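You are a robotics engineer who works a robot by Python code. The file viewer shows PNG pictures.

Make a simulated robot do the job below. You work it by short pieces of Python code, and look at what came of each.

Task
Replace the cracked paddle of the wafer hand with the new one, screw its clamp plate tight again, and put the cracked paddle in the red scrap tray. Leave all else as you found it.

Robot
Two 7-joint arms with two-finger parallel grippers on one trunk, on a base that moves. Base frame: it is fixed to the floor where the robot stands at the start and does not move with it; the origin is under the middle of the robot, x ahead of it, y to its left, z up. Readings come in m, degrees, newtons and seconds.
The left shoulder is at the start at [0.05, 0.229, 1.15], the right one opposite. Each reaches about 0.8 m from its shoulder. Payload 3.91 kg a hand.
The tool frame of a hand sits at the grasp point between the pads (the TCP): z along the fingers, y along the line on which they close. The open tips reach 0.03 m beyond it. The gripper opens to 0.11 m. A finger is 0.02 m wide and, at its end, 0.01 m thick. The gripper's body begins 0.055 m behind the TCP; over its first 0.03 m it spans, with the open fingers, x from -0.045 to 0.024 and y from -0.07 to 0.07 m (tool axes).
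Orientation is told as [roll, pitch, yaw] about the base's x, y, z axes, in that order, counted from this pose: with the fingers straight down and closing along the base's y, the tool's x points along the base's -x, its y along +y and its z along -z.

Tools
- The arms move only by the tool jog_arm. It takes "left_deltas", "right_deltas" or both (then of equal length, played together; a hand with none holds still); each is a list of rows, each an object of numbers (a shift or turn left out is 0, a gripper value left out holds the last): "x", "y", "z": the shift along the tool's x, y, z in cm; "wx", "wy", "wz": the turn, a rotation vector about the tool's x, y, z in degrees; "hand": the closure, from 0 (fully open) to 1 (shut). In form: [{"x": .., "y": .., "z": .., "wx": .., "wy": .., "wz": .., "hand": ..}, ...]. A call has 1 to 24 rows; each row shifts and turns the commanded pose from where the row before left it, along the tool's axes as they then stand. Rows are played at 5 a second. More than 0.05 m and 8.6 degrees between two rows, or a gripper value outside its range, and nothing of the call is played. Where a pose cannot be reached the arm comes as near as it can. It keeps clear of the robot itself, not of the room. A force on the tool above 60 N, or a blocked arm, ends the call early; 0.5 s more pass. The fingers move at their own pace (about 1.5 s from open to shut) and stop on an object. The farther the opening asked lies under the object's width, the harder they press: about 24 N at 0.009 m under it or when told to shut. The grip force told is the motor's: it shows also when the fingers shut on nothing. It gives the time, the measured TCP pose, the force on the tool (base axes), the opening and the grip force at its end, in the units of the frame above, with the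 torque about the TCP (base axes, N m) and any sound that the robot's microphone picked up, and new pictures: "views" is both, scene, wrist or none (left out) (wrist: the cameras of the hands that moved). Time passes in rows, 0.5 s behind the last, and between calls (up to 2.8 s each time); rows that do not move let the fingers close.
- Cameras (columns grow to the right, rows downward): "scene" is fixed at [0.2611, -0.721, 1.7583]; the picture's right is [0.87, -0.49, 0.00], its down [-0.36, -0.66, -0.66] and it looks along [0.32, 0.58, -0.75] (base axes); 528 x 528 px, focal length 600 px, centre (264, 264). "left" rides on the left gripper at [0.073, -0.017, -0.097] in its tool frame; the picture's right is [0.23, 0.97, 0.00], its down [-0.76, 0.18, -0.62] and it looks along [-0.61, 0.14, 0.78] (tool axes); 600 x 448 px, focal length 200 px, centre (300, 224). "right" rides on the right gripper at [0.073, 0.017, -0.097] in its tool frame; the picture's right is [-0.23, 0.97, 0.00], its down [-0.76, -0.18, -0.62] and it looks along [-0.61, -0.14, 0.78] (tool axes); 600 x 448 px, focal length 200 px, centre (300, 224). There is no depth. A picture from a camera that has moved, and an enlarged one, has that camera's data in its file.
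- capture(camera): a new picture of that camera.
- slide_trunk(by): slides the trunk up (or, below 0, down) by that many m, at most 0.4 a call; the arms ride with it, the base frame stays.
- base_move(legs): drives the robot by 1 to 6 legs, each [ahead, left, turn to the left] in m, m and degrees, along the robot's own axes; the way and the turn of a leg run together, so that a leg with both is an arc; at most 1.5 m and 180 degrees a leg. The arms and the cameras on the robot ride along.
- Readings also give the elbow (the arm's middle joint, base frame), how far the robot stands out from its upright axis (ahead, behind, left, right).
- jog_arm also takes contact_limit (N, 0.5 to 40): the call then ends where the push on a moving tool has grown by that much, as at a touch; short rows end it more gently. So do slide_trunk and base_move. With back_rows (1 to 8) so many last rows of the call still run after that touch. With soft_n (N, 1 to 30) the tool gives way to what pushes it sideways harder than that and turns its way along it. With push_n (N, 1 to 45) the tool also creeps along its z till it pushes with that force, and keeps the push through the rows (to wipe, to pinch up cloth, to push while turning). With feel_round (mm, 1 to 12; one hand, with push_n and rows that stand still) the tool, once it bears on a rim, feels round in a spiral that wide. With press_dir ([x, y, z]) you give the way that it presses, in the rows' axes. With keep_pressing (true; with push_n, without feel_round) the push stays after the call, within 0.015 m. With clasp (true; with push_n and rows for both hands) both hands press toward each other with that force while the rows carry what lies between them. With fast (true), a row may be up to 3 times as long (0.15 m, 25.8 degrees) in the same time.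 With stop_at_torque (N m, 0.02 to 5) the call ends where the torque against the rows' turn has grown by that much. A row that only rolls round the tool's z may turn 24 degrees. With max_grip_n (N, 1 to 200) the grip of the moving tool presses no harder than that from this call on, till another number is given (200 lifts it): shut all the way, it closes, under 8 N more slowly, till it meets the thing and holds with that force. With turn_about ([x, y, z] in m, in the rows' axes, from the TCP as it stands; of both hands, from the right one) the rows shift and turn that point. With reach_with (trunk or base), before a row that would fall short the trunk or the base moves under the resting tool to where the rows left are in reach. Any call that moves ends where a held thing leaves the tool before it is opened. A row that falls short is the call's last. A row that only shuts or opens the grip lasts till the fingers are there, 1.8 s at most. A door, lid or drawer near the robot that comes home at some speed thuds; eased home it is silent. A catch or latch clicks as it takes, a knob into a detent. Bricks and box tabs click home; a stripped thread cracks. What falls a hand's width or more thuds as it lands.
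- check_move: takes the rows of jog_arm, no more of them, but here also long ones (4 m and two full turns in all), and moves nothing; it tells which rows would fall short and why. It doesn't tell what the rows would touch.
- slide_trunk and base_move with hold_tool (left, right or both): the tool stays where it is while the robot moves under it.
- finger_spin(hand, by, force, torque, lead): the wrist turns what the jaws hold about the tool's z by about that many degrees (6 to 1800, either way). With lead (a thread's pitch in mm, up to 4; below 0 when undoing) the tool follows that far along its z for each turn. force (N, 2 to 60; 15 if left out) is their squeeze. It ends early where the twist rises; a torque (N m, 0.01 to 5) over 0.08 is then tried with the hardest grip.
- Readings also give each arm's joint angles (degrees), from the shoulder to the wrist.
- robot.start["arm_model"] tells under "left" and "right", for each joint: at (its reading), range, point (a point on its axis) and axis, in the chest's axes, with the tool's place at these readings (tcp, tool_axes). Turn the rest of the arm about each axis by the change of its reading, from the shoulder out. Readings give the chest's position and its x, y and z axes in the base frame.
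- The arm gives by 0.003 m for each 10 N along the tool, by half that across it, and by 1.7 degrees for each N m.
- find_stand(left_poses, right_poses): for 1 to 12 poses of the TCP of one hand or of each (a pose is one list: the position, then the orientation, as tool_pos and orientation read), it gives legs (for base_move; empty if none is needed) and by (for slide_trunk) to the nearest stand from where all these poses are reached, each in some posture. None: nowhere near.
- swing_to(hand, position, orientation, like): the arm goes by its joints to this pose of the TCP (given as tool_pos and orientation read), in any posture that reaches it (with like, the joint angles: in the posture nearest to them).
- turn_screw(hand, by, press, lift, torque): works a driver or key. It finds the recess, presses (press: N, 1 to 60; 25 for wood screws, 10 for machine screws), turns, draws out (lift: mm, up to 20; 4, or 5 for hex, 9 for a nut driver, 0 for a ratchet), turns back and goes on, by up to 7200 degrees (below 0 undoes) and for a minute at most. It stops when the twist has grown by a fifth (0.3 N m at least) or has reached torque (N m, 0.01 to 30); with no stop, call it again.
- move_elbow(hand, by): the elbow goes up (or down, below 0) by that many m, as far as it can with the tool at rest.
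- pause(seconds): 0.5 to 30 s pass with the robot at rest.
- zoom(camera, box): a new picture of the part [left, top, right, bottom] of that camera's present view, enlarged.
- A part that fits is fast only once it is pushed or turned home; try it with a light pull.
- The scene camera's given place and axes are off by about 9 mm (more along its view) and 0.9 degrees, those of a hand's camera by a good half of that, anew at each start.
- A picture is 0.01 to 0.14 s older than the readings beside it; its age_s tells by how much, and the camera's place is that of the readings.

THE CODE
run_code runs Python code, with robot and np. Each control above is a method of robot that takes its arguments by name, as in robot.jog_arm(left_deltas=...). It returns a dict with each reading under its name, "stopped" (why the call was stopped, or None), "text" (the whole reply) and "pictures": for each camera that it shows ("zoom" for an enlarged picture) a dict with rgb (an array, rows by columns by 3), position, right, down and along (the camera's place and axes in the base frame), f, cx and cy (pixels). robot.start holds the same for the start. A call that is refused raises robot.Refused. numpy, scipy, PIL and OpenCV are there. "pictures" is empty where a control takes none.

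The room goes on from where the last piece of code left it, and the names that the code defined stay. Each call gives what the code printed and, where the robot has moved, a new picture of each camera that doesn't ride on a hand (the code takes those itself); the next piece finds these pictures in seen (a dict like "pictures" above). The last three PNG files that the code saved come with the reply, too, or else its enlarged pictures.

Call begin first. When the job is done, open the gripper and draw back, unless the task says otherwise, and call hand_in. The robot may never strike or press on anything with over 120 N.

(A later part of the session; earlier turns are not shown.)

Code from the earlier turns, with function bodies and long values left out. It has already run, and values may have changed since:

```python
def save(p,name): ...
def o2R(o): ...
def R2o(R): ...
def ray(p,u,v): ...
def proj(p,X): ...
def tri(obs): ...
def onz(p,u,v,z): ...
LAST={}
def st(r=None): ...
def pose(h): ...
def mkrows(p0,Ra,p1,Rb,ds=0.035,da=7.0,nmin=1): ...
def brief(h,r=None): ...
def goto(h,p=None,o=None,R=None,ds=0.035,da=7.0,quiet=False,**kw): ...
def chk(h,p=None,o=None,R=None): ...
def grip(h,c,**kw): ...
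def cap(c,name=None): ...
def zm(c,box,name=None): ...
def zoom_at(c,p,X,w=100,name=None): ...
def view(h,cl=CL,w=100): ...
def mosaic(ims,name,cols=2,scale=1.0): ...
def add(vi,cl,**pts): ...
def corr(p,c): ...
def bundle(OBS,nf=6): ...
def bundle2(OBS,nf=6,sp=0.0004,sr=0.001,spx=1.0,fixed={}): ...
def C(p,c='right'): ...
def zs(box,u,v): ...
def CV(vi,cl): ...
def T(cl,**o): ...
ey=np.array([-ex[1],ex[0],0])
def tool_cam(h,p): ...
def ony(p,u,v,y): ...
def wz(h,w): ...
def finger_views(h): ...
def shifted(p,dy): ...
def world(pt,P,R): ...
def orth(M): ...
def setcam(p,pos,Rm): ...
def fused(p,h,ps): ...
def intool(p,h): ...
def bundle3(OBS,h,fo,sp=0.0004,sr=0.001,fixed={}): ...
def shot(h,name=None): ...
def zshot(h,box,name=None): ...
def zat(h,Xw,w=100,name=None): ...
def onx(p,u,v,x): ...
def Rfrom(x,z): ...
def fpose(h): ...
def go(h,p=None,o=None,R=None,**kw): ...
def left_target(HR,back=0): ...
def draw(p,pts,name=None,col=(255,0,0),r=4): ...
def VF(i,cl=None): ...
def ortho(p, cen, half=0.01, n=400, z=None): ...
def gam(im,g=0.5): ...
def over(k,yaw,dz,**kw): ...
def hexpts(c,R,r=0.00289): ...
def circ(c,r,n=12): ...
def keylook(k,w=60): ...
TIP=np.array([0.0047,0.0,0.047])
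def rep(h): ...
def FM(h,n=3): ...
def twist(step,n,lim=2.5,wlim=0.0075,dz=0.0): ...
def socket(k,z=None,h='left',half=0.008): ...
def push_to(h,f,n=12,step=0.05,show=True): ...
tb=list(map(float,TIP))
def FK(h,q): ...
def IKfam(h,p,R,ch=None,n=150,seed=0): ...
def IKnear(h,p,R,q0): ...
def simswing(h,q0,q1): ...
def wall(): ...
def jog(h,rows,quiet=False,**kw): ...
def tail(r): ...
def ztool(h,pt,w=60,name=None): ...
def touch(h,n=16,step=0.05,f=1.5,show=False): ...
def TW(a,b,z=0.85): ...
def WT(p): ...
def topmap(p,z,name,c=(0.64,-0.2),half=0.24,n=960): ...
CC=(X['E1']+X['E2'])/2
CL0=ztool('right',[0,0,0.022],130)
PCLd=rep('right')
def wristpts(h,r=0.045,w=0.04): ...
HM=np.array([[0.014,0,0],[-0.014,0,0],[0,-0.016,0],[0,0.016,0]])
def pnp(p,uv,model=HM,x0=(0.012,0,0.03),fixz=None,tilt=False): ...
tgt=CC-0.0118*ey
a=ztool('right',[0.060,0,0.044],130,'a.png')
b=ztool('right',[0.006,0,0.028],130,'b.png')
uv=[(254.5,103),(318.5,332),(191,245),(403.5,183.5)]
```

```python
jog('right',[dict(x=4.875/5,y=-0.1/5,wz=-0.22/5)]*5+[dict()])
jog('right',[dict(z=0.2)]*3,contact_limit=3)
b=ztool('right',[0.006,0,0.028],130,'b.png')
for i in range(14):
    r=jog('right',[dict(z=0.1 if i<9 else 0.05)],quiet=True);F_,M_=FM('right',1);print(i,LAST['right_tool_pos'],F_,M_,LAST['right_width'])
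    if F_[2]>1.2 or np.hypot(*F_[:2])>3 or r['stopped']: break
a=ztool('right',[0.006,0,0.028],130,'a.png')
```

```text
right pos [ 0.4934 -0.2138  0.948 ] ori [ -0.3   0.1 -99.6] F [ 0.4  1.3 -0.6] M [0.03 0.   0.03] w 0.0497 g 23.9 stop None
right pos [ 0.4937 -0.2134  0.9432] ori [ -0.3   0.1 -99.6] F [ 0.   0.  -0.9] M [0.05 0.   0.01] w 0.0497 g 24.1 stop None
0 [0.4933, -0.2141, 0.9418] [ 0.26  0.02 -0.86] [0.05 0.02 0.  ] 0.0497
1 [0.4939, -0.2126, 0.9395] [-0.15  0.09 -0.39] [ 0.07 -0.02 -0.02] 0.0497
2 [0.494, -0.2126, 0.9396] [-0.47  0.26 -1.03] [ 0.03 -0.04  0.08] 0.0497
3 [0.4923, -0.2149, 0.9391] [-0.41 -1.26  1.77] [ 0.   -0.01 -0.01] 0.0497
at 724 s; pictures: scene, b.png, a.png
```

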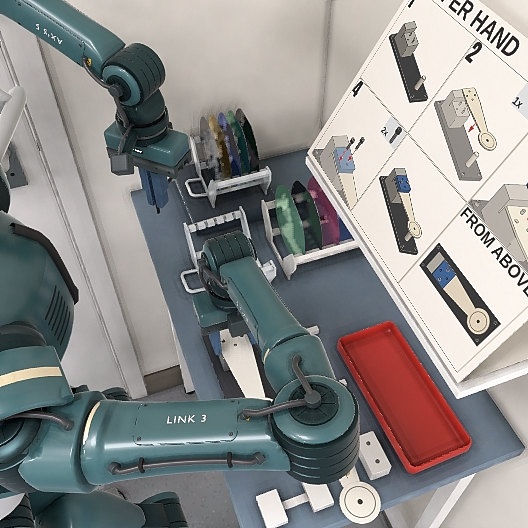

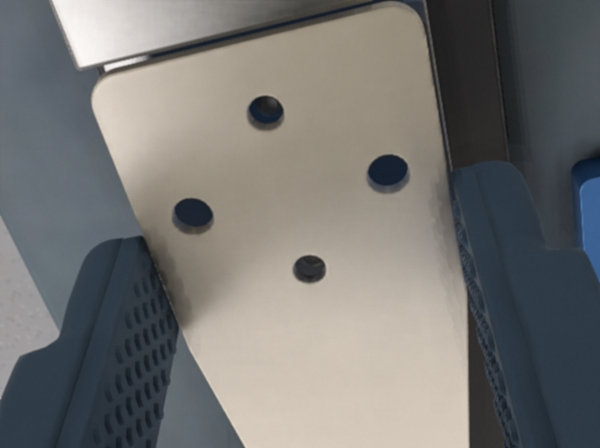

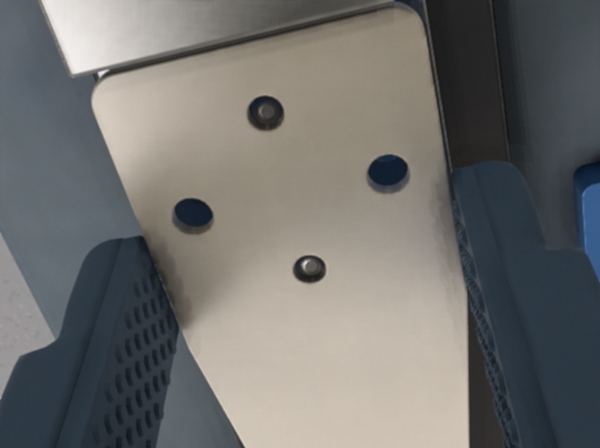

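```python
def comply_down(h,n,step=0.08,fz=3.0,w0=0.0,gain=0.03,zstop=None):
    for i in range(n):
        F_,M_=FM(h,1);P,R=pose(h);f=R.T@F_
        lat=np.hypot(f[0],f[1]);row={}
        if lat>0.8: row=dict(x=float(np.clip(gain*f[0],-0.05,0.05)),y=float(np.clip(gain*f[1],-0.05,0.05)))
        print(i,P,F_,M_,LAST[h+'_width'],row)
        if F_[2]+w0>fz and lat<=0.8: return True
        if F_[2]+w0<=fz: row['z']=step
        if zstop and P[2]<zstop: return False
        r=jog(h,[row],quiet=True)
        if r['stopped']: return False
jog('right',[dict(x=-0.045,y=-0.005)],quiet=True)
comply_down('right',18,w0=0.75,zstop=0.927)
rep('right');a=ztool('right',[0.006,0,0.028],130,'a.png')
```

```text
0 [ 0.4934 -0.2142  0.9388] [-0.47  0.2  -0.65] [0.05 0.01 0.01] 0.0497 {}
1 [ 0.4931 -0.2159  0.937 ] [-0.54  0.33 -0.61] [0.05 0.   0.04] 0.0497 {}
2 [ 0.4931 -0.2159  0.9367] [-0.06 -0.02 -0.69] [ 0.07  0.03 -0.01] 0.0497 {}
3 [ 0.4933 -0.2143  0.9349] [-0.54 -0.46 -0.42] [0.06 0.01 0.  ] 0.0497 {}
4 [ 0.4933 -0.2143  0.9347] [-0.2  -0.32 -0.86] [0.04 0.01 0.02] 0.0497 {}
5 [ 0.4935 -0.2129  0.9337] [ 0.22 -0.46 -0.84] [ 0.02 -0.01  0.  ] 0.0497 {}
6 [ 0.4935 -0.2129  0.9335] [-0.39  0.24 -0.57] [ 0.05 -0.01 -0.01] 0.0497 {}
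7 [ 0.4938 -0.214   0.9314] [-0.18 -0.17 -0.71] [ 0.1  -0.01 -0.03] 0.0497 {}
8 [ 0.4938 -0.214   0.9312] [-0.26 -0.19 -0.82] [ 0.07 -0.01 -0.05] 0.0497 {}
9 [ 0.4936 -0.2148  0.9299] [-0.46 -0.41  0.27] [-0.03 -0.03 -0.02] 0.0497 {}
10 [ 0.4935 -0.2148  0.9298] [-0.22 -0.02  3.11] [-0.07 -0.03  0.01] 0.0497 {}
right pos [ 0.4937 -0.2149  0.9301] ori [  0.02  -0.   -99.56] F [-0.43  0.43  2.56] M [-0.05 -0.09  0.02] w 0.0497 g 24.1 t 735.0
at 736 s; pictures: scene, a.png
```

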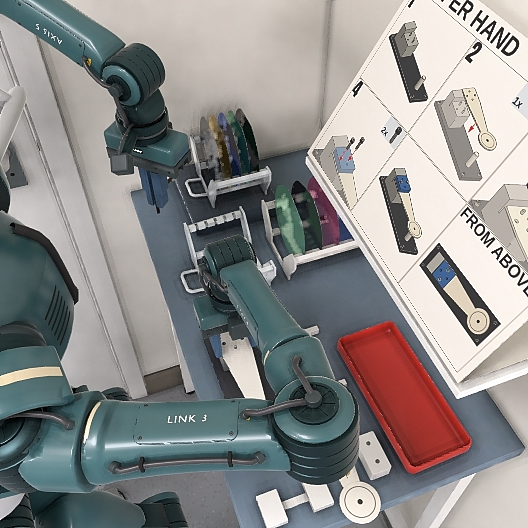

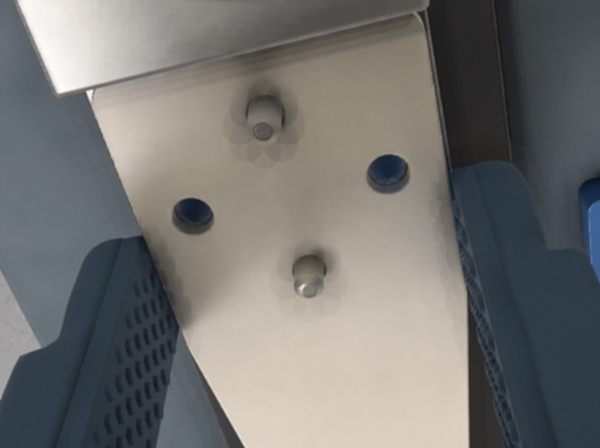

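```python
grip('right',1-0.062/0.11)
b=ztool('right',[0.006,0,0.028],130,'b.png')
jog('right',[dict(z=-0.8)]*5)
go('right',PCLd[0]+[0,0,0.085],[0,0,-9.4],ds=0.012,da=6)
go('right',PCLd[0]+[0,0,0.012],[0,0,-9.4],ds=0.01,contact_limit=4)
a=ztool('right',[0,0,0.034],130);a['rgb']=gam(a['rgb'],0.7);save(a,'a.png')
```

```text
right pos [ 0.4937 -0.2145  0.9287] ori [  0.   -0.1 -99.6] F [0.  0.7 0.3] M [-0.01 -0.01  0.  ] w 0.0616 g 0.1 stop None
right pos [ 0.4931 -0.2141  0.9687] ori [  0.    0.  -99.6] F [ 0.2 -0.6 -0.9] M [0.02 0.01 0.04] w 0.0616 g 0.0 stop None
right pos [ 0.5634 -0.2768  0.9681] ori [-0.26  0.33 -9.58] F [ 0.07  0.21 -0.38] M [-0.02  0.    0.  ] w 0.0616 g 0.0 stop None
right pos [ 0.5639 -0.2762  0.8945] ori [ 0.   -0.03 -9.28] F [-0.01 -0.19  0.21] M [-0.01  0.02 -0.03] w 0.0616 g 0.0 stop None
at 747 s; pictures: scene, b.png, a.png
```

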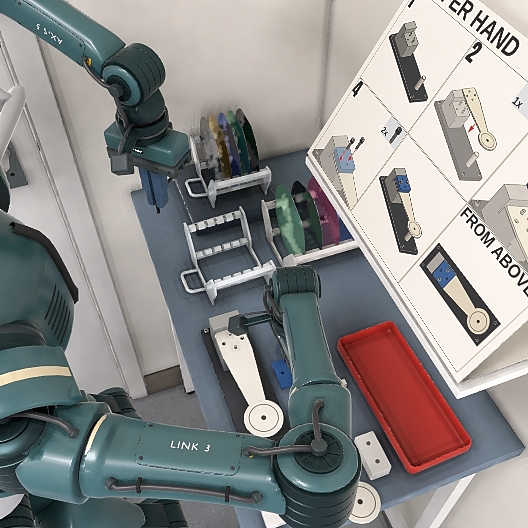

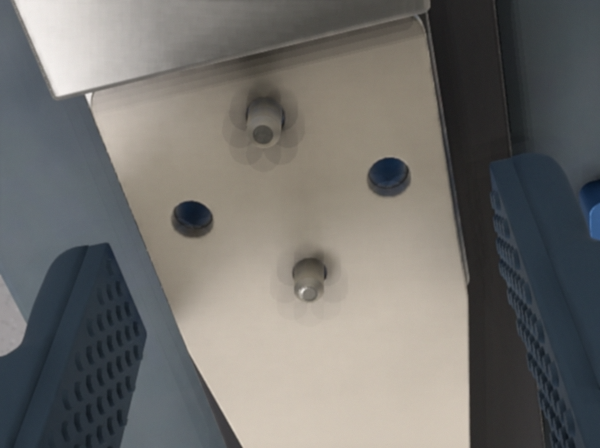

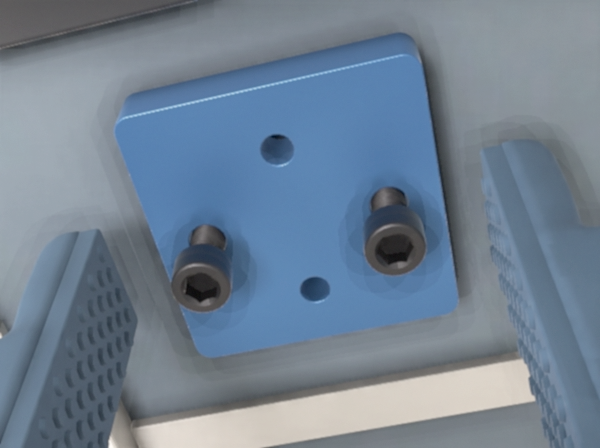

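```python
M2=HM[:2]
xr=pnp(CL0,[(280,146),(320.5,290)],M2,(0,0,0.0228),fixz=0.0228)
x=pnp(a,[(277.5,150.5),(315,290)],M2,(0,0,0.035),fixz=0.035)
jog('right',[dict(x=float((x[0]-xr[0])*100),y=float((x[1]-xr[1])*100))]+[dict(z=0.305)]*4,contact_limit=4)
grip('right',1.0,max_grip_n=200);rep('right')
jog('right',[dict(z=-0.3)]*4+[dict(z=-0.8)]*9)
go('right',[*(CC-0.048*ey)[:2],0.968],[0,0,-99.4],ds=0.01,da=5)
go('right',[*(CC-0.048*ey)[:2],0.9545],[0,0,-99.4],ds=0.005,contact_limit=3);print(LAST['right_elbow'],LAST['right_joint angles'])
a=ztool('right',[0.048,0,0.05],130,'a.png');b=ztool('right',[0,0,0.022],130);b['rgb']=gam(b['rgb'],0.7);save(b,'b.png')
```

```text
t mm [-0.1  -0.14 28.42] wz -0.11 tilt [0. 0.] res [ 0.   0.2 -0.1 -0.3]
t mm [-0.58 -0.26 70.08] wz 0.09 tilt [0. 0.] res [ 0.1  0.5 -0.1 -0.6]
right pos [ 0.5641 -0.2769  0.8821] ori [ 0.   0.  -9.3] F [0.1 0.5 0.5] M [0.   0.04 0.02] w 0.0616 g 0.0 stop None
right pos [ 0.5641 -0.2769  0.8819] ori [ 0.   0.  -9.3] F [ 0.8 -0.3  0.2] M [0.   0.   0.04] w 0.0495 g 24.1 stop None
right pos [ 0.5642 -0.2763  0.8816] ori [-0.04 -0.03 -9.31] F [ 0.1  -0.3   0.47] M [ 0.05 -0.01  0.01] w 0.0495 g 23.7 t 750.3
right pos [ 0.5645 -0.2765  0.9659] ori [ 0.   0.  -9.4] F [ 1.2  0.  -0.6] M [ 0.   -0.01  0.03] w 0.0495 g 23.8 stop None
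right pos [ 0.4875 -0.2499  0.9674] ori [ -0.1    0.15 -99.27] F [-0.08 -0.22 -0.69] M [ 0.   -0.02  0.01] w 0.0495 g 23.8 stop None
right pos [ 0.4869 -0.2505  0.9538] ori [  0.4   -0.01 -99.7 ] F [-0.05  0.07 -1.29] M [ 0.01 -0.02  0.  ] w 0.0495 g 23.9 stop None
[0.422, -0.5416, 1.1919] [101.3, 41.7, -102.8, 123.9, -86.3, 81.0, 0.8]
at 761 s; pictures: scene, a.png, b.png
```

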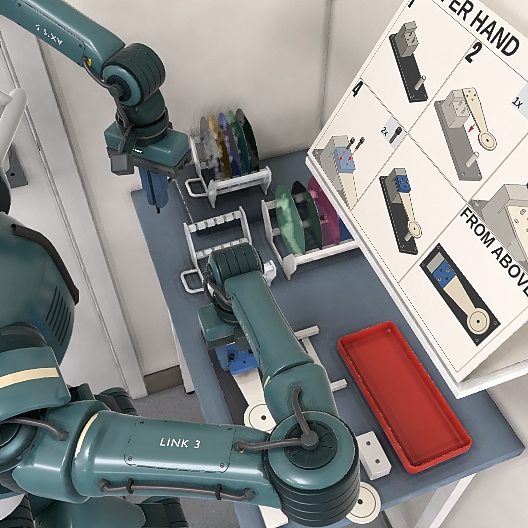

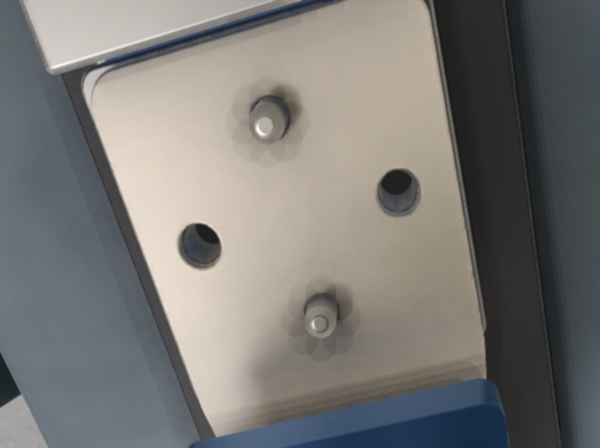

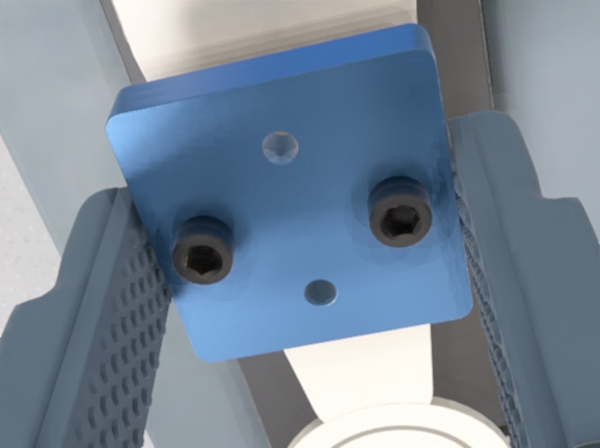

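```python
uv=[(265,126),(320,324),(200,245.5),(399,192)]
for hp in (0.007,0.005,0.006):
    m=HM.copy();m[:2,2]=-hp;xf=pnp(a,uv,m,(0.048,0,0.05))
xc=pnp(b,[(280.5,148),(320.5,292)],M2,(0,0,0.0225),fixz=0.0226)
d=(xf-xc);print(d[:2]*1e3,np.degrees(d[3]))
jog('right',[dict(x=float(d[0]*100-0.02)/5,y=float(d[1]*100)/5)]*5+[dict(wz=float(np.degrees(d[3])))])
jog('right',[dict(z=0.2)]*4,contact_limit=3)
b2=ztool('right',[0,0,0.022],130);b2['rgb']=gam(b2['rgb'],0.7);save(b2,'b.png')
comply_down('right',24,w0=0.7,zstop=0.932)
rep('right');a=ztool('right',[0,0,0.022],130);a['rgb']=gam(a['rgb'],0.7);save(a,'a.png')
```

```text
t mm [48.41 -0.41 51.25] wz -0.6 tilt [0. 0.] res [ 0.2 -1.   0.3 -0.1  0.3  0.6 -0.7  0.6]
t mm [48.4  -0.42 50.28] wz -0.66 tilt [0. 0.] res [ 0.7 -2.   0.6 -2.1 -0.7  2.3 -0.7  1.9]
t mm [48.41 -0.42 50.75] wz -0.63 tilt [0. 0.] res [ 0.5 -1.5  0.4 -1.1 -0.2  1.5 -0.7  1.2]
t mm [-0.36 -0.16 56.2 ] wz 0.06 tilt [0. 0.] res [ 0.1  0.3 -0.1 -0.3]
[48.7646 -0.2527] -0.6954558977809902
right pos [ 0.4944 -0.2022  0.9536] ori [  0.3   0.  -99. ] F [-0.7  0.6 -0.8] M [ 0.    0.   -0.03] w 0.0495 g 24.3 stop None
right pos [ 0.4949 -0.204   0.9451] ori [  0.3   0.  -99. ] F [ 0.9 -0.5 -1.1] M [0.01 0.   0.  ] w 0.0495 g 24.2 stop None
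0 [ 0.495  -0.2037  0.9453] [ 0.23 -0.1  -0.83] [0.   0.01 0.04] 0.0495 {}
1 [ 0.4951 -0.2038  0.945 ] [ 0.15 -0.1  -1.05] [-0.02  0.01  0.04] 0.0495 {}
2 [ 0.4958 -0.2031  0.9447] [-0.04 -0.02 -0.79] [ 0.01 -0.01  0.02] 0.0495 {}
3 [ 0.4958 -0.2031  0.9445] [ 0.   -0.42 -0.36] [0.01 0.01 0.  ] 0.0495 {}
4 [ 0.4953 -0.2026  0.9418] [-0.29 -0.01 -1.01] [0.01 0.01 0.02] 0.0495 {}
5 [ 0.4953 -0.2026  0.9416] [-0.05  0.25 -0.74] [ 0.03  0.   -0.01] 0.0495 {}
6 [ 0.4946 -0.2018  0.9409] [ 0.15  0.15 -0.75] [ 0.02 -0.02  0.02] 0.0495 {}
7 [ 0.4947 -0.2017  0.941 ] [ 0.31  0.11 -1.06] [0.01 0.02 0.01] 0.0495 {}
8 [ 0.495  -0.2033  0.9408] [-0.09  0.08 -1.  ] [ 0.03  0.01 -0.01] 0.0499 {}
9 [ 0.495  -0.2033  0.9408] [ 0.33 -0.45 -0.51] [0.03 0.   0.02] 0.0499 {}
10 [ 0.4947 -0.2039  0.9385] [-0.07 -0.17 -0.62] [ 0.02 -0.04  0.01] 0.0499 {}
11 [ 0.4947 -0.2039  0.9383] [-0.34 -0.21 -0.3 ] [-0.02  0.01  0.01] 0.0499 {}
12 [ 0.495  -0.2038  0.9372] [ 0.21 -0.12 -0.59] [0.   0.   0.03] 0.0499 {}
13 [ 0.495  -0.2038  0.937 ] [-0.28  0.15 -0.5 ] [ 0.02  0.03 -0.04] 0.0499 {}
14 [ 0.495  -0.2026  0.9343] [-0.32 -0.43 -0.45] [0.01 0.01 0.  ] 0.0499 {}
15 [ 0.4951 -0.2026  0.9342] [ 0.5  -1.12  2.57] [ 0.03  0.09 -0.03] 0.0499 {'x': -0.03097432911369717, 'y': 0.020340341779500067}
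16 [ 0.4951 -0.2026  0.9342] [-0.05 -0.37  2.58] [0.03 0.06 0.02] 0.0499 {}
right pos [ 0.4954 -0.2022  0.9352] ori [  0.24  -0.08 -98.93] F [ 0.25 -0.86  2.78] M [ 0.02  0.07 -0.01] w 0.0499 g 23.9 t 780.6
at 781 s; pictures: scene, b.png, a.png
```

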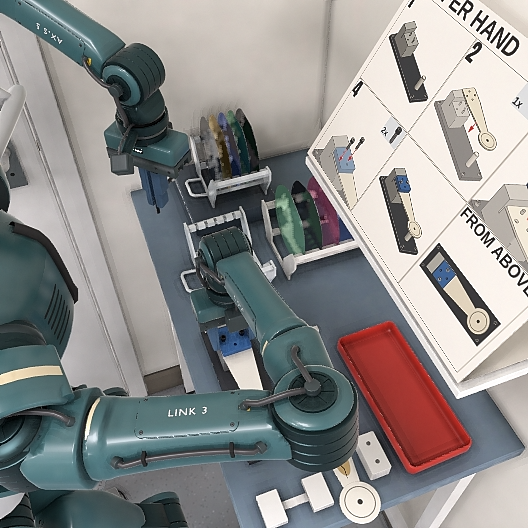

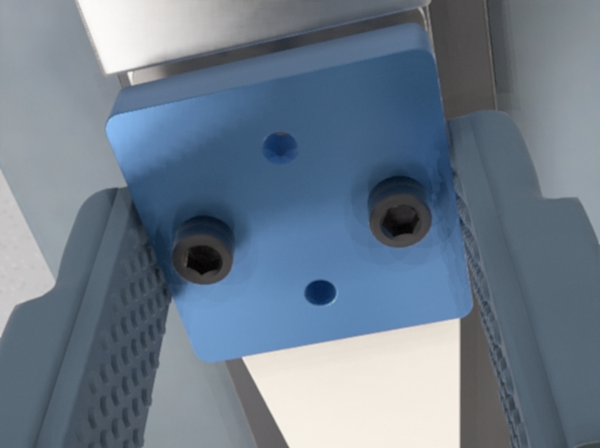

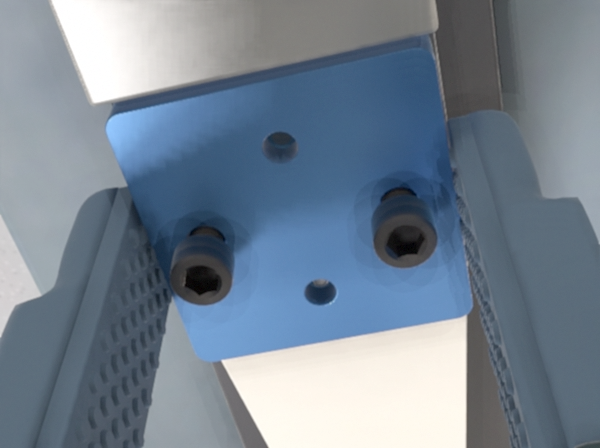

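```python
grip('right',1-0.062/0.11)
jog('right',[dict(z=-0.8)]*3)
grip('right',1-0.018/0.11)
r=robot.move_elbow(hand='right',by=0.05);st(r)
go('right',[0.4793,-0.2002,0.959],[0,0,-99.4],ds=0.008)
jog('right',[dict(z=0.33)]*4,contact_limit=4)
touch('right')
a=ztool('right',[0,0,0.02],70);a['rgb']=gam(a['rgb'],0.6);draw(a,circ([0,0,0.0183],0.005)+circ([0,0,0.029],0.0033),'a.png',r=2)
```

```text
right pos [ 0.4949 -0.203   0.9333] ori [  0.1  -0.1 -99. ] F [1.  0.  0.4] M [ 0.03  0.03 -0.02] w 0.0615 g 0.1 stop None
right pos [ 0.497  -0.2033  0.9583] ori [  0.1  -0.1 -99. ] F [-0.7  0.3  0.1] M [-0.01  0.    0.  ] w 0.0615 g 0.0 stop None
right pos [ 0.497  -0.2031  0.9585] ori [  0.1  -0.1 -99. ] F [ 0.2  0.3 -0.1] M [-0.01 -0.03  0.  ] w 0.0178 g 0.0 stop None
right pos [ 0.4794 -0.1997  0.9597] ori [  0.28  -0.12 -99.36] F [0.03 0.22 0.17] M [ 0.05 -0.02  0.  ] w 0.0178 g 0.0 stop None
right pos [ 0.4797 -0.2008  0.9438] ori [  0.2  -0.1 -99.4] F [ 0.3 -0.1 -0.1] M [0.03 0.   0.02] w 0.0178 g 0.0 stop None
touch after 6 [-0.07 -0.22  2.79] [0.4781, -0.2006, 0.9421]
at 794 s; pictures: scene, a.png
```

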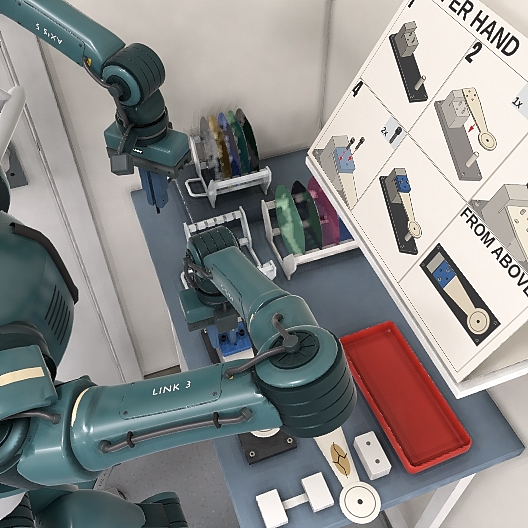

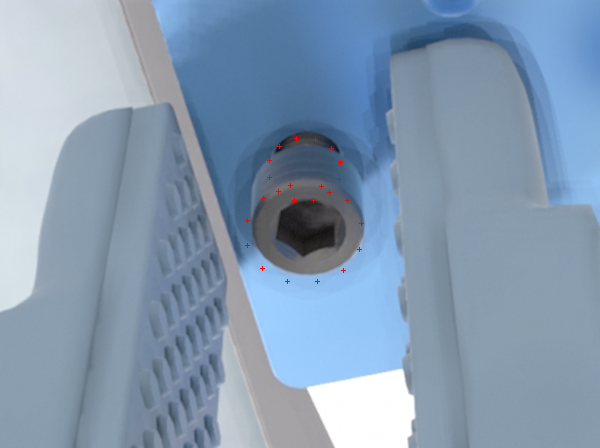

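```python
jog('right',[dict(z=-0.63)],quiet=True)
jog('right',[dict(x=0.07,y=0.02)],quiet=True);rep('right')
b=ztool('right',[0,0,0.025],70);b['rgb']=gam(b['rgb'],0.6);draw(b,circ([0,0,0.0238],0.005),'b.png',r=2)
r=robot.finger_spin(hand='right',by=720,force=15,lead=1.0);st(r);tail(r);rep('right');print(LAST['right_elbow'],wall())
a=ztool('right',[0,0,0.025],70);a['rgb']=gam(a['rgb'],0.6);draw(a,circ([0,0,0.0238],0.005),'a.png',r=2)
```

```text
right pos [ 0.4793 -0.1993  0.9482] ori [  0.18  -0.11 -99.39] F [-0.04 -0.47 -0.35] M [ 0.01 -0.03 -0.01] w 0.0178 g 0.1 t 795.2
['stops so far: 1', 'fingers rolled: 720.0', 'strokes: 6']
right pos [ 0.4793 -0.2001  0.9468] ori [  0.4    0.03 -93.9 ] F [ 0.29  0.41 -0.03] M [-0.01 -0.02  0.01] w 0.0168 g 0.0 t 839.5
[0.4514, -0.5002, 1.1402] 0.2289081544655298
at 840 s; pictures: scene, b.png, a.png
```

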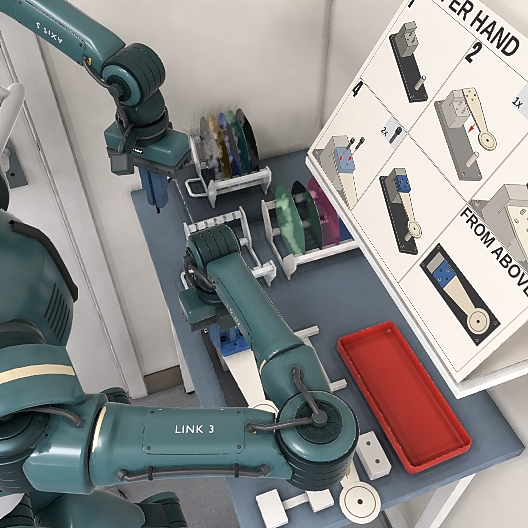

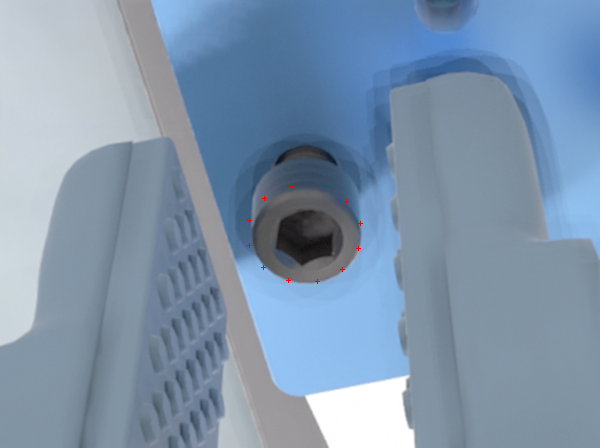

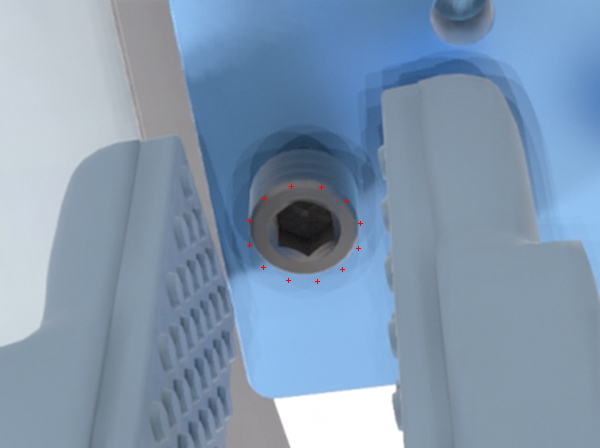

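```python
r=robot.move_elbow(hand='right',by=0.08);st(r)
r=robot.finger_spin(hand='right',by=900,force=15,lead=1.0);st(r);tail(r);rep('right');print(LAST['right_elbow'],wall(),LAST['right_joint angles'])
b=ztool('right',[0,0,0.025],70);b['rgb']=gam(b['rgb'],0.6);draw(b,circ([0,0,0.0238],0.005),'b.png',r=2)
jog('right',[dict(z=-0.8)]*3)
grip('right',1-0.018/0.11,max_grip_n=200)
r=robot.move_elbow(hand='right',by=0.08);st(r)
yaw=LAST['right_orientation'][2];j7=LAST['right_joint angles'][6];print(yaw,j7)
jog('right',[dict(wz=float(j7)/12*(1 if True else -1)*-1*(-1))]*0+[dict()],quiet=True)
```

```text
['stops so far: 1', 'fingers rolled: 900.0', 'strokes: 7']
right pos [ 0.4789 -0.2012  0.9465] ori [  0.28   0.74 -95.17] F [-0.03  0.21 -0.09] M [0.04 0.04 0.  ] w 0.0159 g 0.1 t 894.0
[0.4438, -0.5018, 1.105] 0.22994240113817782 [80.0, 32.9, -82.2, 121.5, -96.3, 95.6, 2.9]
right pos [ 0.4797 -0.2017  0.9695] ori [  0.3   0.8 -95.2] F [-0.5 -0.7 -0.2] M [-0.01  0.01 -0.02] w 0.0159 g 0.1 stop None
right pos [ 0.4796 -0.2017  0.9697] ori [  0.3   0.8 -95.2] F [-0.3  0.   0. ] M [ 0.03  0.04 -0.01] w 0.0175 g 0.1 stop None
-95.2 2.9
at 898 s; pictures: scene, b.png
```

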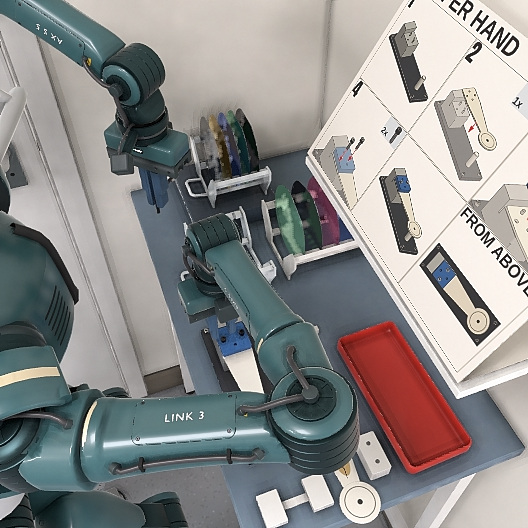

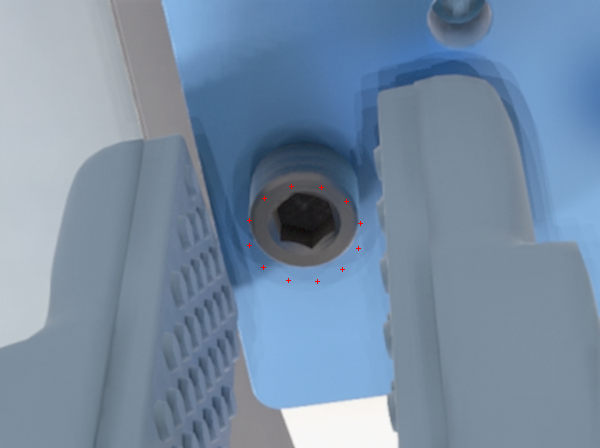

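```python
go('right',[0.5110,-0.2053,0.968],[0,0,-99.4],ds=0.008)
go('right',[0.5110,-0.2053,0.959],[0,0,-99.4],ds=0.008)
jog('right',[dict(z=0.33)]*4,contact_limit=4)
touch('right')
a=ztool('right',[0,0,0.02],70);a['rgb']=gam(a['rgb'],0.6);draw(a,circ([0,0,0.0183],0.005)+circ([0,0,0.029],0.0033),'a.png',r=2)
```

```text
right pos [ 0.5106 -0.2059  0.967 ] ori [ -0.1    0.08 -98.85] F [ 0.23  0.12 -0.12] M [-0.04 -0.02  0.02] w 0.0175 g 0.1 stop None
right pos [ 0.511  -0.2036  0.961 ] ori [  0.34  -0.1  -99.7 ] F [-0.36  0.18  0.17] M [ 0.02 -0.01  0.02] w 0.0175 g 0.0 stop None
right pos [ 0.5114 -0.2041  0.9472] ori [  0.3  -0.1 -99.7] F [ 0.9 -0.1 -0.2] M [-0.02  0.04  0.  ] w 0.0175 g 0.2 stop None
touch after 9 [ 0.49 -0.42  2.41] [0.5116, -0.2043, 0.943]
at 911 s; pictures: scene, a.png
```

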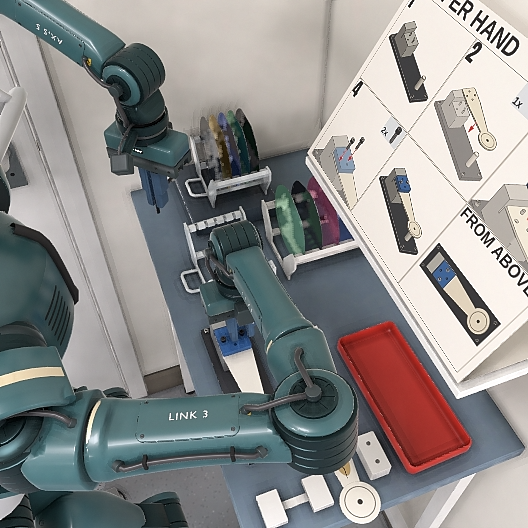

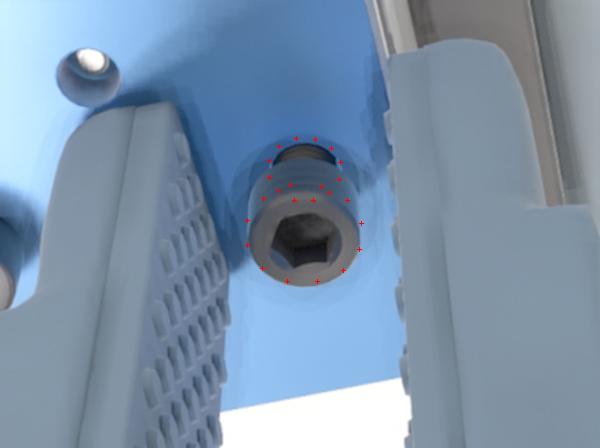

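```python
jog('right',[dict(z=-0.60)],quiet=True)
jog('right',[dict(x=-0.05,y=-0.01)],quiet=True);rep('right')
r=robot.finger_spin(hand='right',by=720,force=15,lead=1.0);st(r);tail(r);rep('right');print(LAST['right_elbow'],wall())
b=ztool('right',[0,0,0.025],70);b['rgb']=gam(b['rgb'],0.6);draw(b,circ([0,0,0.0238],0.005),'b.png',r=2)
r=robot.move_elbow(hand='right',by=0.08);st(r)
r=robot.finger_spin(hand='right',by=900,force=15,lead=1.0);st(r);tail(r);rep('right');print(LAST['right_elbow'],wall(),LAST['right_joint angles'])
a=ztool('right',[0,0,0.025],70);a['rgb']=gam(a['rgb'],0.6);draw(a,circ([0,0,0.0238],0.005),'a.png',r=2)
```

```text
right pos [ 0.5103 -0.2049  0.9484] ori [  0.35  -0.07 -99.69] F [-0.01 -0.3   0.12] M [0.02 0.   0.  ] w 0.0175 g 0.1 t 912.7
['stops so far: 1', 'fingers rolled: 720.0', 'strokes: 6']
right pos [ 0.511  -0.2052  0.9468] ori [   0.48   -0.2  -100.36] F [-0.06  0.02 -0.04] M [ 0.01  0.   -0.03] w 0.0163 g 0.1 t 955.2
[0.4515, -0.4955, 1.1115] 0.23017304240176326
['stops so far: 1', 'fingers rolled: 900.0', 'strokes: 7']
right pos [ 0.51   -0.2048  0.9447] ori [   1.11   -0.54 -101.4 ] F [-0.22 -0.08  0.08] M [-0.03 -0.04  0.01] w 0.0166 g 0.1 t 1009.2
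[0.4479, -0.4952, 1.1067] 0.22745699158267335 [80.7, 32.1, -82.1, 115.5, -96.9, 96.6, 3.8]
at 1010 s; pictures: scene, b.png, a.png
```

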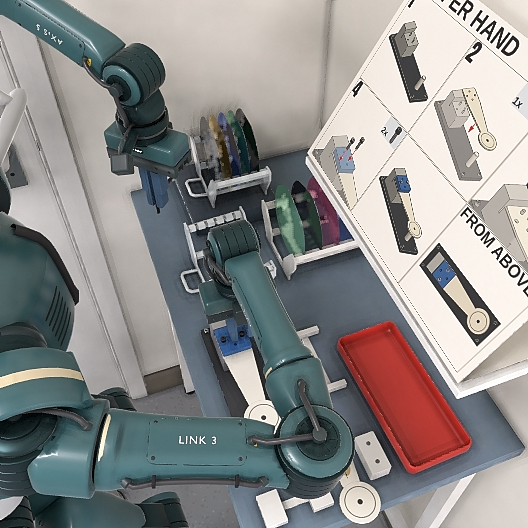

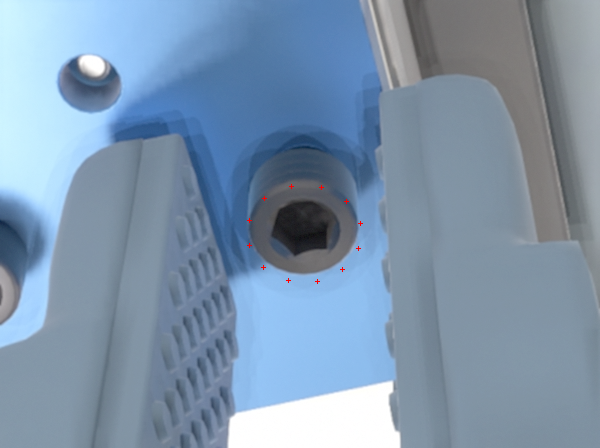

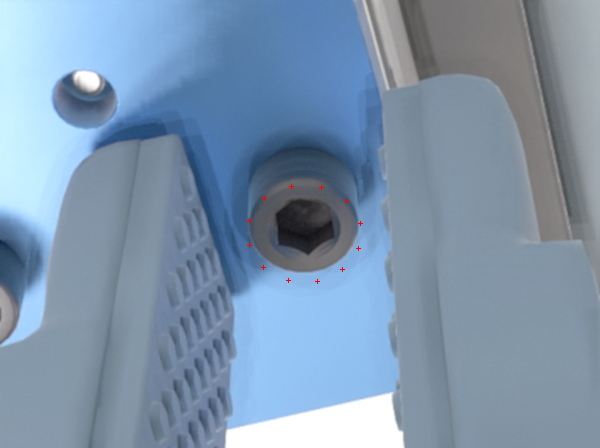

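```python
jog('right',[dict(z=-1.0)]*4)
r=robot.move_elbow(hand='right',by=0.08);st(r)
go('right',[0.52,-0.36,1.02],[0,0,-50])
chk('right',[0.54,-0.42,1.02],[40,0,0])
go('right',[0.53,-0.42,1.02],[35,0,-5]);print(LAST['right_joint angles'],LAST['right_elbow'])
def lsafe(p,o,n=4):
    P,R=fpose('left');rows=mkrows(P,R,np.array(p,float),o2R(o),0.02,6)
    for i in range(0,len(rows),2):
        r=jog('left',rows[i:i+2],quiet=True);w=wall();print(np.array(LAST['left_tool_pos']),LAST['left_elbow'],round(w,3),r['stopped'] or '')
        if r['stopped']: return False
        if w>0.255:
            st(robot.move_elbow(hand='left',by=0.04));print('elbow',wall())
            if wall()>0.265: return False
    return True
ok=lsafe([0.485,-0.19,1.06],[0,0,30])
if ok: go('left',[0.485,-0.2,1.0],[0,0,30],ds=0.02)
mosaic([socket('F1'),socket('F2'),socket('F1',h='right'),socket('F2',h='right')],'a.png',cols=4)
```

```text
right pos [ 0.5107 -0.2043  0.9842] ori [   1.1   -0.5 -101.4] F [-0.1  0.7  0.4] M [-0.03  0.02 -0.01] w 0.0166 g 0.1 stop None
right pos [ 0.5187 -0.3608  1.0201] ori [  0.19   0.23 -50.32] F [-0.21  0.15  0.14] M [0.   0.02 0.03] w 0.0166 g 0.0 stop None
every row is in reach
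right pos [ 0.5303 -0.42    1.019 ] ori [35.05 -0.29 -4.94] F [-0.07 -0.29 -0.29] M [-0.04  0.01 -0.06] w 0.0166 g 0.0 stop None
[90.1, 81.0, -84.8, 108.8, -58.7, 76.1, -149.6] [0.2469, -0.6508, 1.148]
[ 0.4635 -0.0812  1.1228] [0.3325, 0.1708, 1.4077] 0.223 
[ 0.47   -0.1114  1.1047] [0.3577, 0.149, 1.3976] 0.205 
[ 0.4761 -0.1425  1.0869] [0.3745, 0.1186, 1.3868] 0.178 
[ 0.482  -0.1747  1.0691] [0.3841, 0.0855, 1.3788] 0.147 
[ 0.4859 -0.1889  1.0613] [0.3888, 0.0696, 1.3714] 0.132 
left pos [ 0.4841 -0.2017  1.0007] ori [-0.13 -0.05 30.  ] F [ 0.06  0.11 -0.29] M [-0.02  0.03 -0.02] w 0.0045 g 24.1 stop None
at 1027 s; pictures: scene, a.png
```

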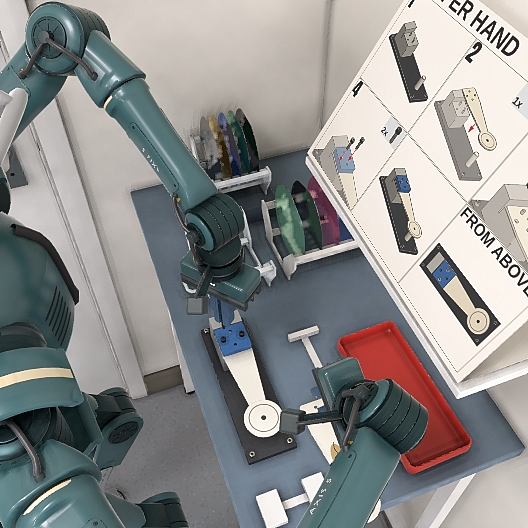

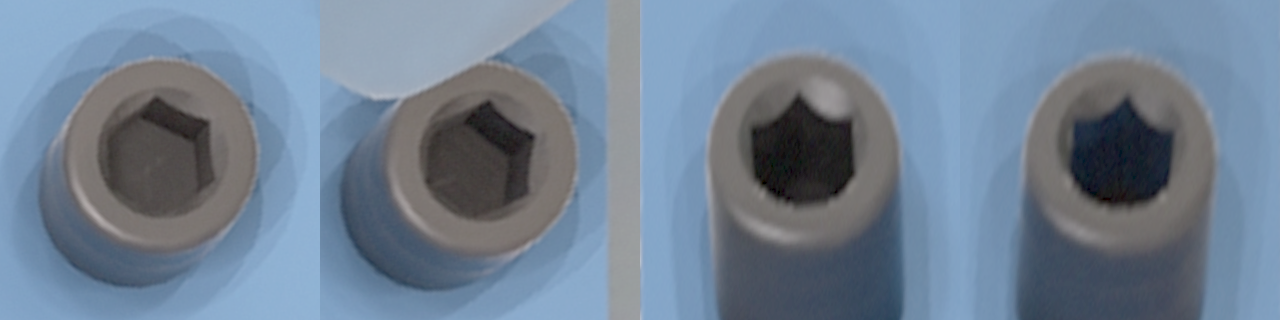

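```python
go('left',[0.485,-0.2,0.99],[0,0,90])
over('F1',145.6,0.015,ds=0.02);print(LAST['left_joint angles'],wall())
over('F1',145.6,0.0035,ds=0.006,contact_limit=3)
a,b=keylook('F1')
```

```text
left pos [ 0.4857 -0.1993  0.9901] ori [-0.04 -0.13 89.89] F [ 0.27 -0.07 -0.11] M [ 0.    0.01 -0.04] w 0.0045 g 24.2 stop None
left pos [ 0.4758 -0.1974  0.981 ] ori [  0.15  -0.08 145.65] F [ 0.13  0.11 -0.25] M [ 0.   -0.01  0.02] w 0.0045 g 24.1 stop None
[133.0, -10.2, -125.3, 98.7, -42.0, 51.9, 42.7] 0.1040940695431984
left pos [ 0.4749 -0.1972  0.9698] ori [  0.14  -0.09 145.62] F [ 0.2   0.06 -0.11] M [-0.02 -0.01  0.02] w 0.0045 g 23.5 stop None
tip [-0.0005  0.0003  0.0033]
at 1036 s; pictures: scene, a.png
```

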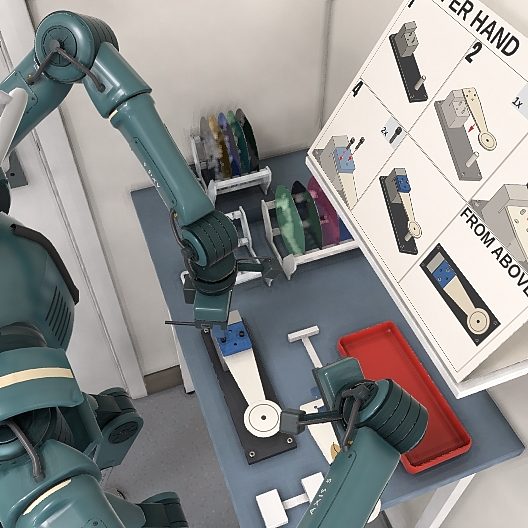

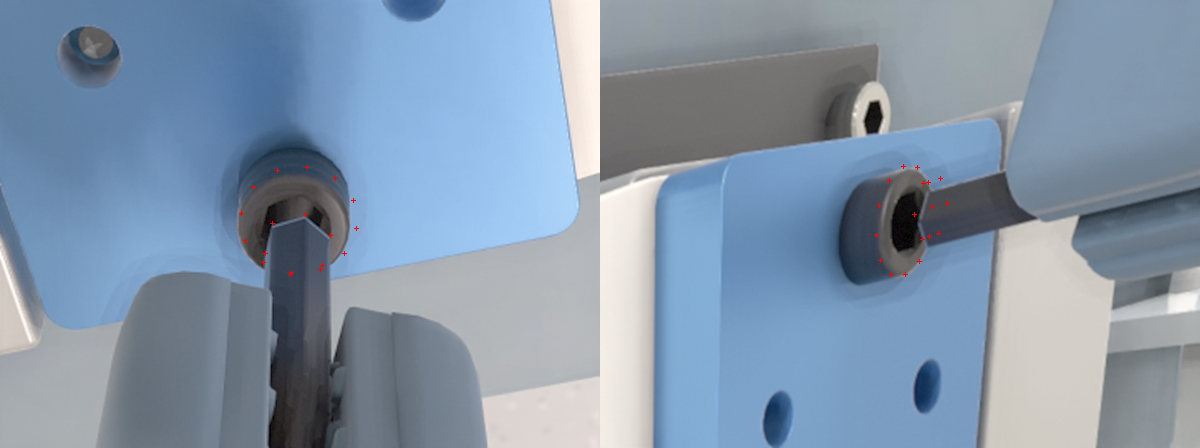

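```python
al=intool(a,'left');d=onz(al,293.5,223,0.0507)-onz(al,294,248,0.047);print(d)
jog('left',[dict(x=float(d[0]*70),y=float(d[1]*100))],quiet=True)
r=jog('left',[dict(z=0.1)]*7,contact_limit=4)
push_to('left',4.5)
def tighten(lim,yawmin=-62,coarse=8):
    log=[];hits=0
    while True:
        yaw=LAST['left_orientation'][2]
        if yaw<yawmin and yaw>-170: print('end of stroke');return log,False
        T0=log[-1][1] if log else 0
        step=coarse if T0<lim-0.1 else 4
        dz=step/3600+(0.03 if log and log[-1][2]<3.5 else 0)
        r=jog('left',[dict(wz=step/2,z=dz/2)]*2,quiet=True,turn_about=tb);F_,M_=FM('left',2)
        M_=(2*M_+np.array(r['left_moment']))/3
        P,R=pose('left');T_=M_-np.cross(R@TIP,F_)
        log.append((LAST['left_orientation'][2],T_[2],F_[2]))
        print(LAST['left_orientation'],P,'F',np.round(F_,1),'T',np.round(T_,2),'w',LAST['left_width'],r['stopped'] or '')
        if T_[2]>lim: return log,True
        if LAST['left_width']>0.0058 or r['stopped'] or np.hypot(*F_[:2])>10: print('abort');return log,False
if LAST['left_tool_pos'][2]<0.9655: lgA,ok=tighten(0.13)
```

```text
[ 0.0005 -0.0002  0.0037]
left pos [ 0.4747 -0.1974  0.9628] ori [  0.2  -0.1 145.6] F [-1.5  0.4  0.3] M [ 0.    0.02 -0.02] w 0.0045 g 24.2 stop None
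left pos [ 0.4751 -0.1978  0.9625] ori [  0.04   0.01 145.64] F [-0.63  0.72  5.01] M [0.01 0.   0.01] w 0.0045 g 24.4 t 1042.9
[-0.1, 0.1, 138.0] [ 0.4753 -0.1975  0.963 ] F [0.  0.9 4.4] T [ 0.01  0.04 -0.01] w 0.0045 
[-0.1, -0.4, 129.8] [ 0.4767 -0.1971  0.9632] F [-1.3  2.1  4.9] T [-0.01 -0.01  0.  ] w 0.0045 
[-0.3, 0.0, 121.7] [ 0.4757 -0.196   0.9607] F [0.2 1.  4.8] T [-0.01 -0.    0.  ] w 0.0045 
[-0.2, 0.0, 113.9] [ 0.4764 -0.1959  0.9627] F [-0.2  1.1  4.6] T [-0.    0.01  0.  ] w 0.0045 
[-0.2, -0.1, 105.9] [ 0.4784 -0.1966  0.962 ] F [-1.   1.9  5. ] T [0.   0.   0.04] w 0.0045 
[-0.4, -0.2, 101.8] [ 0.4786 -0.1965  0.9619] F [0.1 0.7 4.4] T [0.02 0.01 0.03] w 0.0045 
[-0.2, 0.1, 93.8] [ 0.479  -0.1948  0.9623] F [-0.4  1.   4.7] T [-0.01  0.01 -0.  ] w 0.0045 
[0.2, -0.1, 85.6] [ 0.4798 -0.1943  0.9627] F [-0.4  1.7  5.1] T [0.01 0.01 0.02] w 0.0045 
[-0.2, -0.2, 77.7] [ 0.4803 -0.1944  0.9627] F [0.  0.6 4.7] T [-0.  0.  0.] w 0.0045 
[-0.2, -0.1, 69.5] [ 0.4812 -0.1957  0.9626] F [0.2 0.6 4.8] T [ 0.01 -0.02  0.03] w 0.0045 
[0.1, -0.1, 65.9] [ 0.4801 -0.1956  0.9629] F [-0.   0.9  4.4] T [-0.02 -0.    0.01] w 0.0045 
[-0.1, -0.1, 57.8] [ 0.4806 -0.1959  0.9629] F [-0.1  0.5  5.1] T [-0.   -0.01  0.03] w 0.0045 
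[0.0, -0.1, 49.6] [ 0.482  -0.1966  0.9621] F [0.3 0.7 4.6] T [ 0.   -0.   -0.01] w 0.0045 
[-0.1, -0.1, 41.7] [ 0.4824 -0.197   0.9621] F [0.2 0.4 4.7] T [-0.   -0.01 -0.  ] w 0.0045 
[0.1, 0.1, 33.6] [ 0.4834 -0.1978  0.962 ] F [0.3 0.3 4.4] T [-0.    0.01  0.01] w 0.0045 
[0.0, -0.1, 25.8] [ 0.4838 -0.1972  0.9624] F [0.8 1.7 4.6] T [ 0.   -0.01  0.01] w 0.0045 
[-0.1, -0.1, 18.0] [ 0.4846 -0.1987  0.9632] F [0.4 0.3 4.5] T [-0.02 -0.    0.  ] w 0.0045 
[0.1, -0.1, 9.7] [ 0.4841 -0.2006  0.9616] F [ 0.2 -0.2  2.7] T [-0.01  0.01  0.  ] w 0.0045 
[0.3, -0.3, 2.0] [ 0.4843 -0.1994  0.9618] F [0.9 1.9 5.2] T [-0.01  0.01  0.01] w 0.0045 
[0.4, -0.1, -6.4] [ 0.4842 -0.2009  0.9623] F [0.8 1.7 5.2] T [0.01 0.01 0.  ] w 0.0045 
[0.2, -0.2, -14.4] [ 0.484  -0.2013  0.9623] F [0.6 0.8 5.2] T [-0.01  0.   -0.01] w 0.0045 
[0.3, 0.2, -22.2] [ 0.4851 -0.2019  0.9628] F [-0.   0.5  4.7] T [-0.02 -0.03 -0.  ] w 0.0045 
[0.4, 0.1, -30.0] [ 0.4846 -0.204   0.9633] F [-0.1  0.7  4.9] T [-0.01 -0.02 -0.  ] w 0.0045 
[0.2, -0.1, -38.3] [ 0.4842 -0.2045  0.9633] F [-0.1  0.5  4.8] T [ 0.   -0.01  0.  ] w 0.0045 
[0.4, 0.0, -46.4] [ 0.4822 -0.2049  0.9623] F [0.3 1.9 4.8] T [-0.04  0.    0.  ] w 0.0045 
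[0.3, -0.1, -54.3] [ 0.4828 -0.204   0.9624] F [0.5 1.2 5.4] T [-0.04 -0.01  0.04] w 0.0045 
[0.2, 0.1, -58.3] [ 0.4827 -0.2042  0.9623] F [-0.2  0.8  5.1] T [-0.04 -0.    0.04] w 0.0045 
[0.1, 0.1, -62.4] [ 0.4825 -0.2043  0.9623] F [0.3 0.7 4.7] T [-0.06 -0.03  0.1 ] w 0.0045 
end of stroke
at 1092 s; pictures: scene
```

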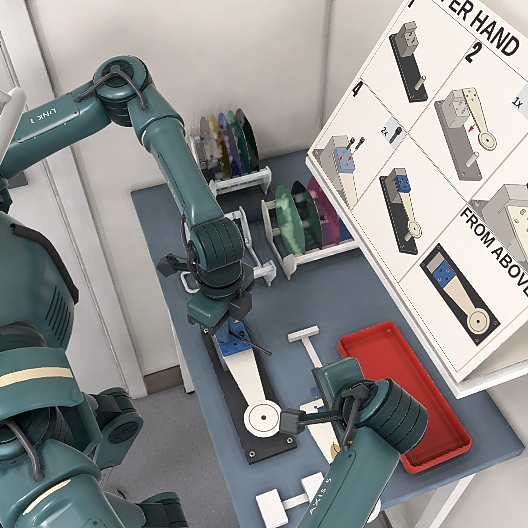

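```python
jog('left',[dict(wz=-5)],turn_about=tb,quiet=True)
jog('left',[dict(z=-0.4)]*5)
go('left',[0.495,-0.2,0.985],[0,0,40]);print(wall(),LAST['left_elbow'])
over('F2',133.6,0.015,ds=0.02);print(LAST['left_joint angles'],wall())
over('F2',133.6,0.0035,ds=0.006,contact_limit=3)
a,b=keylook('F2')
```

```text
left pos [ 0.4825 -0.2055  0.9799] ori [  0.    0.1 -57.3] F [ 0.1 -0.9 -0.5] M [0.   0.   0.01] w 0.0045 g 24.1 stop None
left pos [ 0.4951 -0.1994  0.9853] ori [-0.01 -0.17 39.93] F [ 0.41  0.26 -0.29] M [ 0.   -0.01 -0.02] w 0.0045 g 24.1 stop None
0.15558721814604964 [0.4579, 0.0819, 1.2767]
left pos [ 0.5067 -0.2014  0.9813] ori [  0.09   0.21 133.61] F [-0.41  0.27 -0.03] M [-0.01 -0.01 -0.01] w 0.0045 g 24.3 stop None
[126.9, -8.4, -123.6, 92.0, -47.1, 57.4, 29.6] 0.11747129934746298
left pos [ 0.5089 -0.2016  0.9702] ori [  0.07   0.16 133.66] F [ 0.05  0.07 -0.61] M [-0.02 -0.01 -0.02] w 0.0045 g 24.2 stop None
tip [0.0013 0.0002 0.0038]
at 1106 s; pictures: scene, a.png
```

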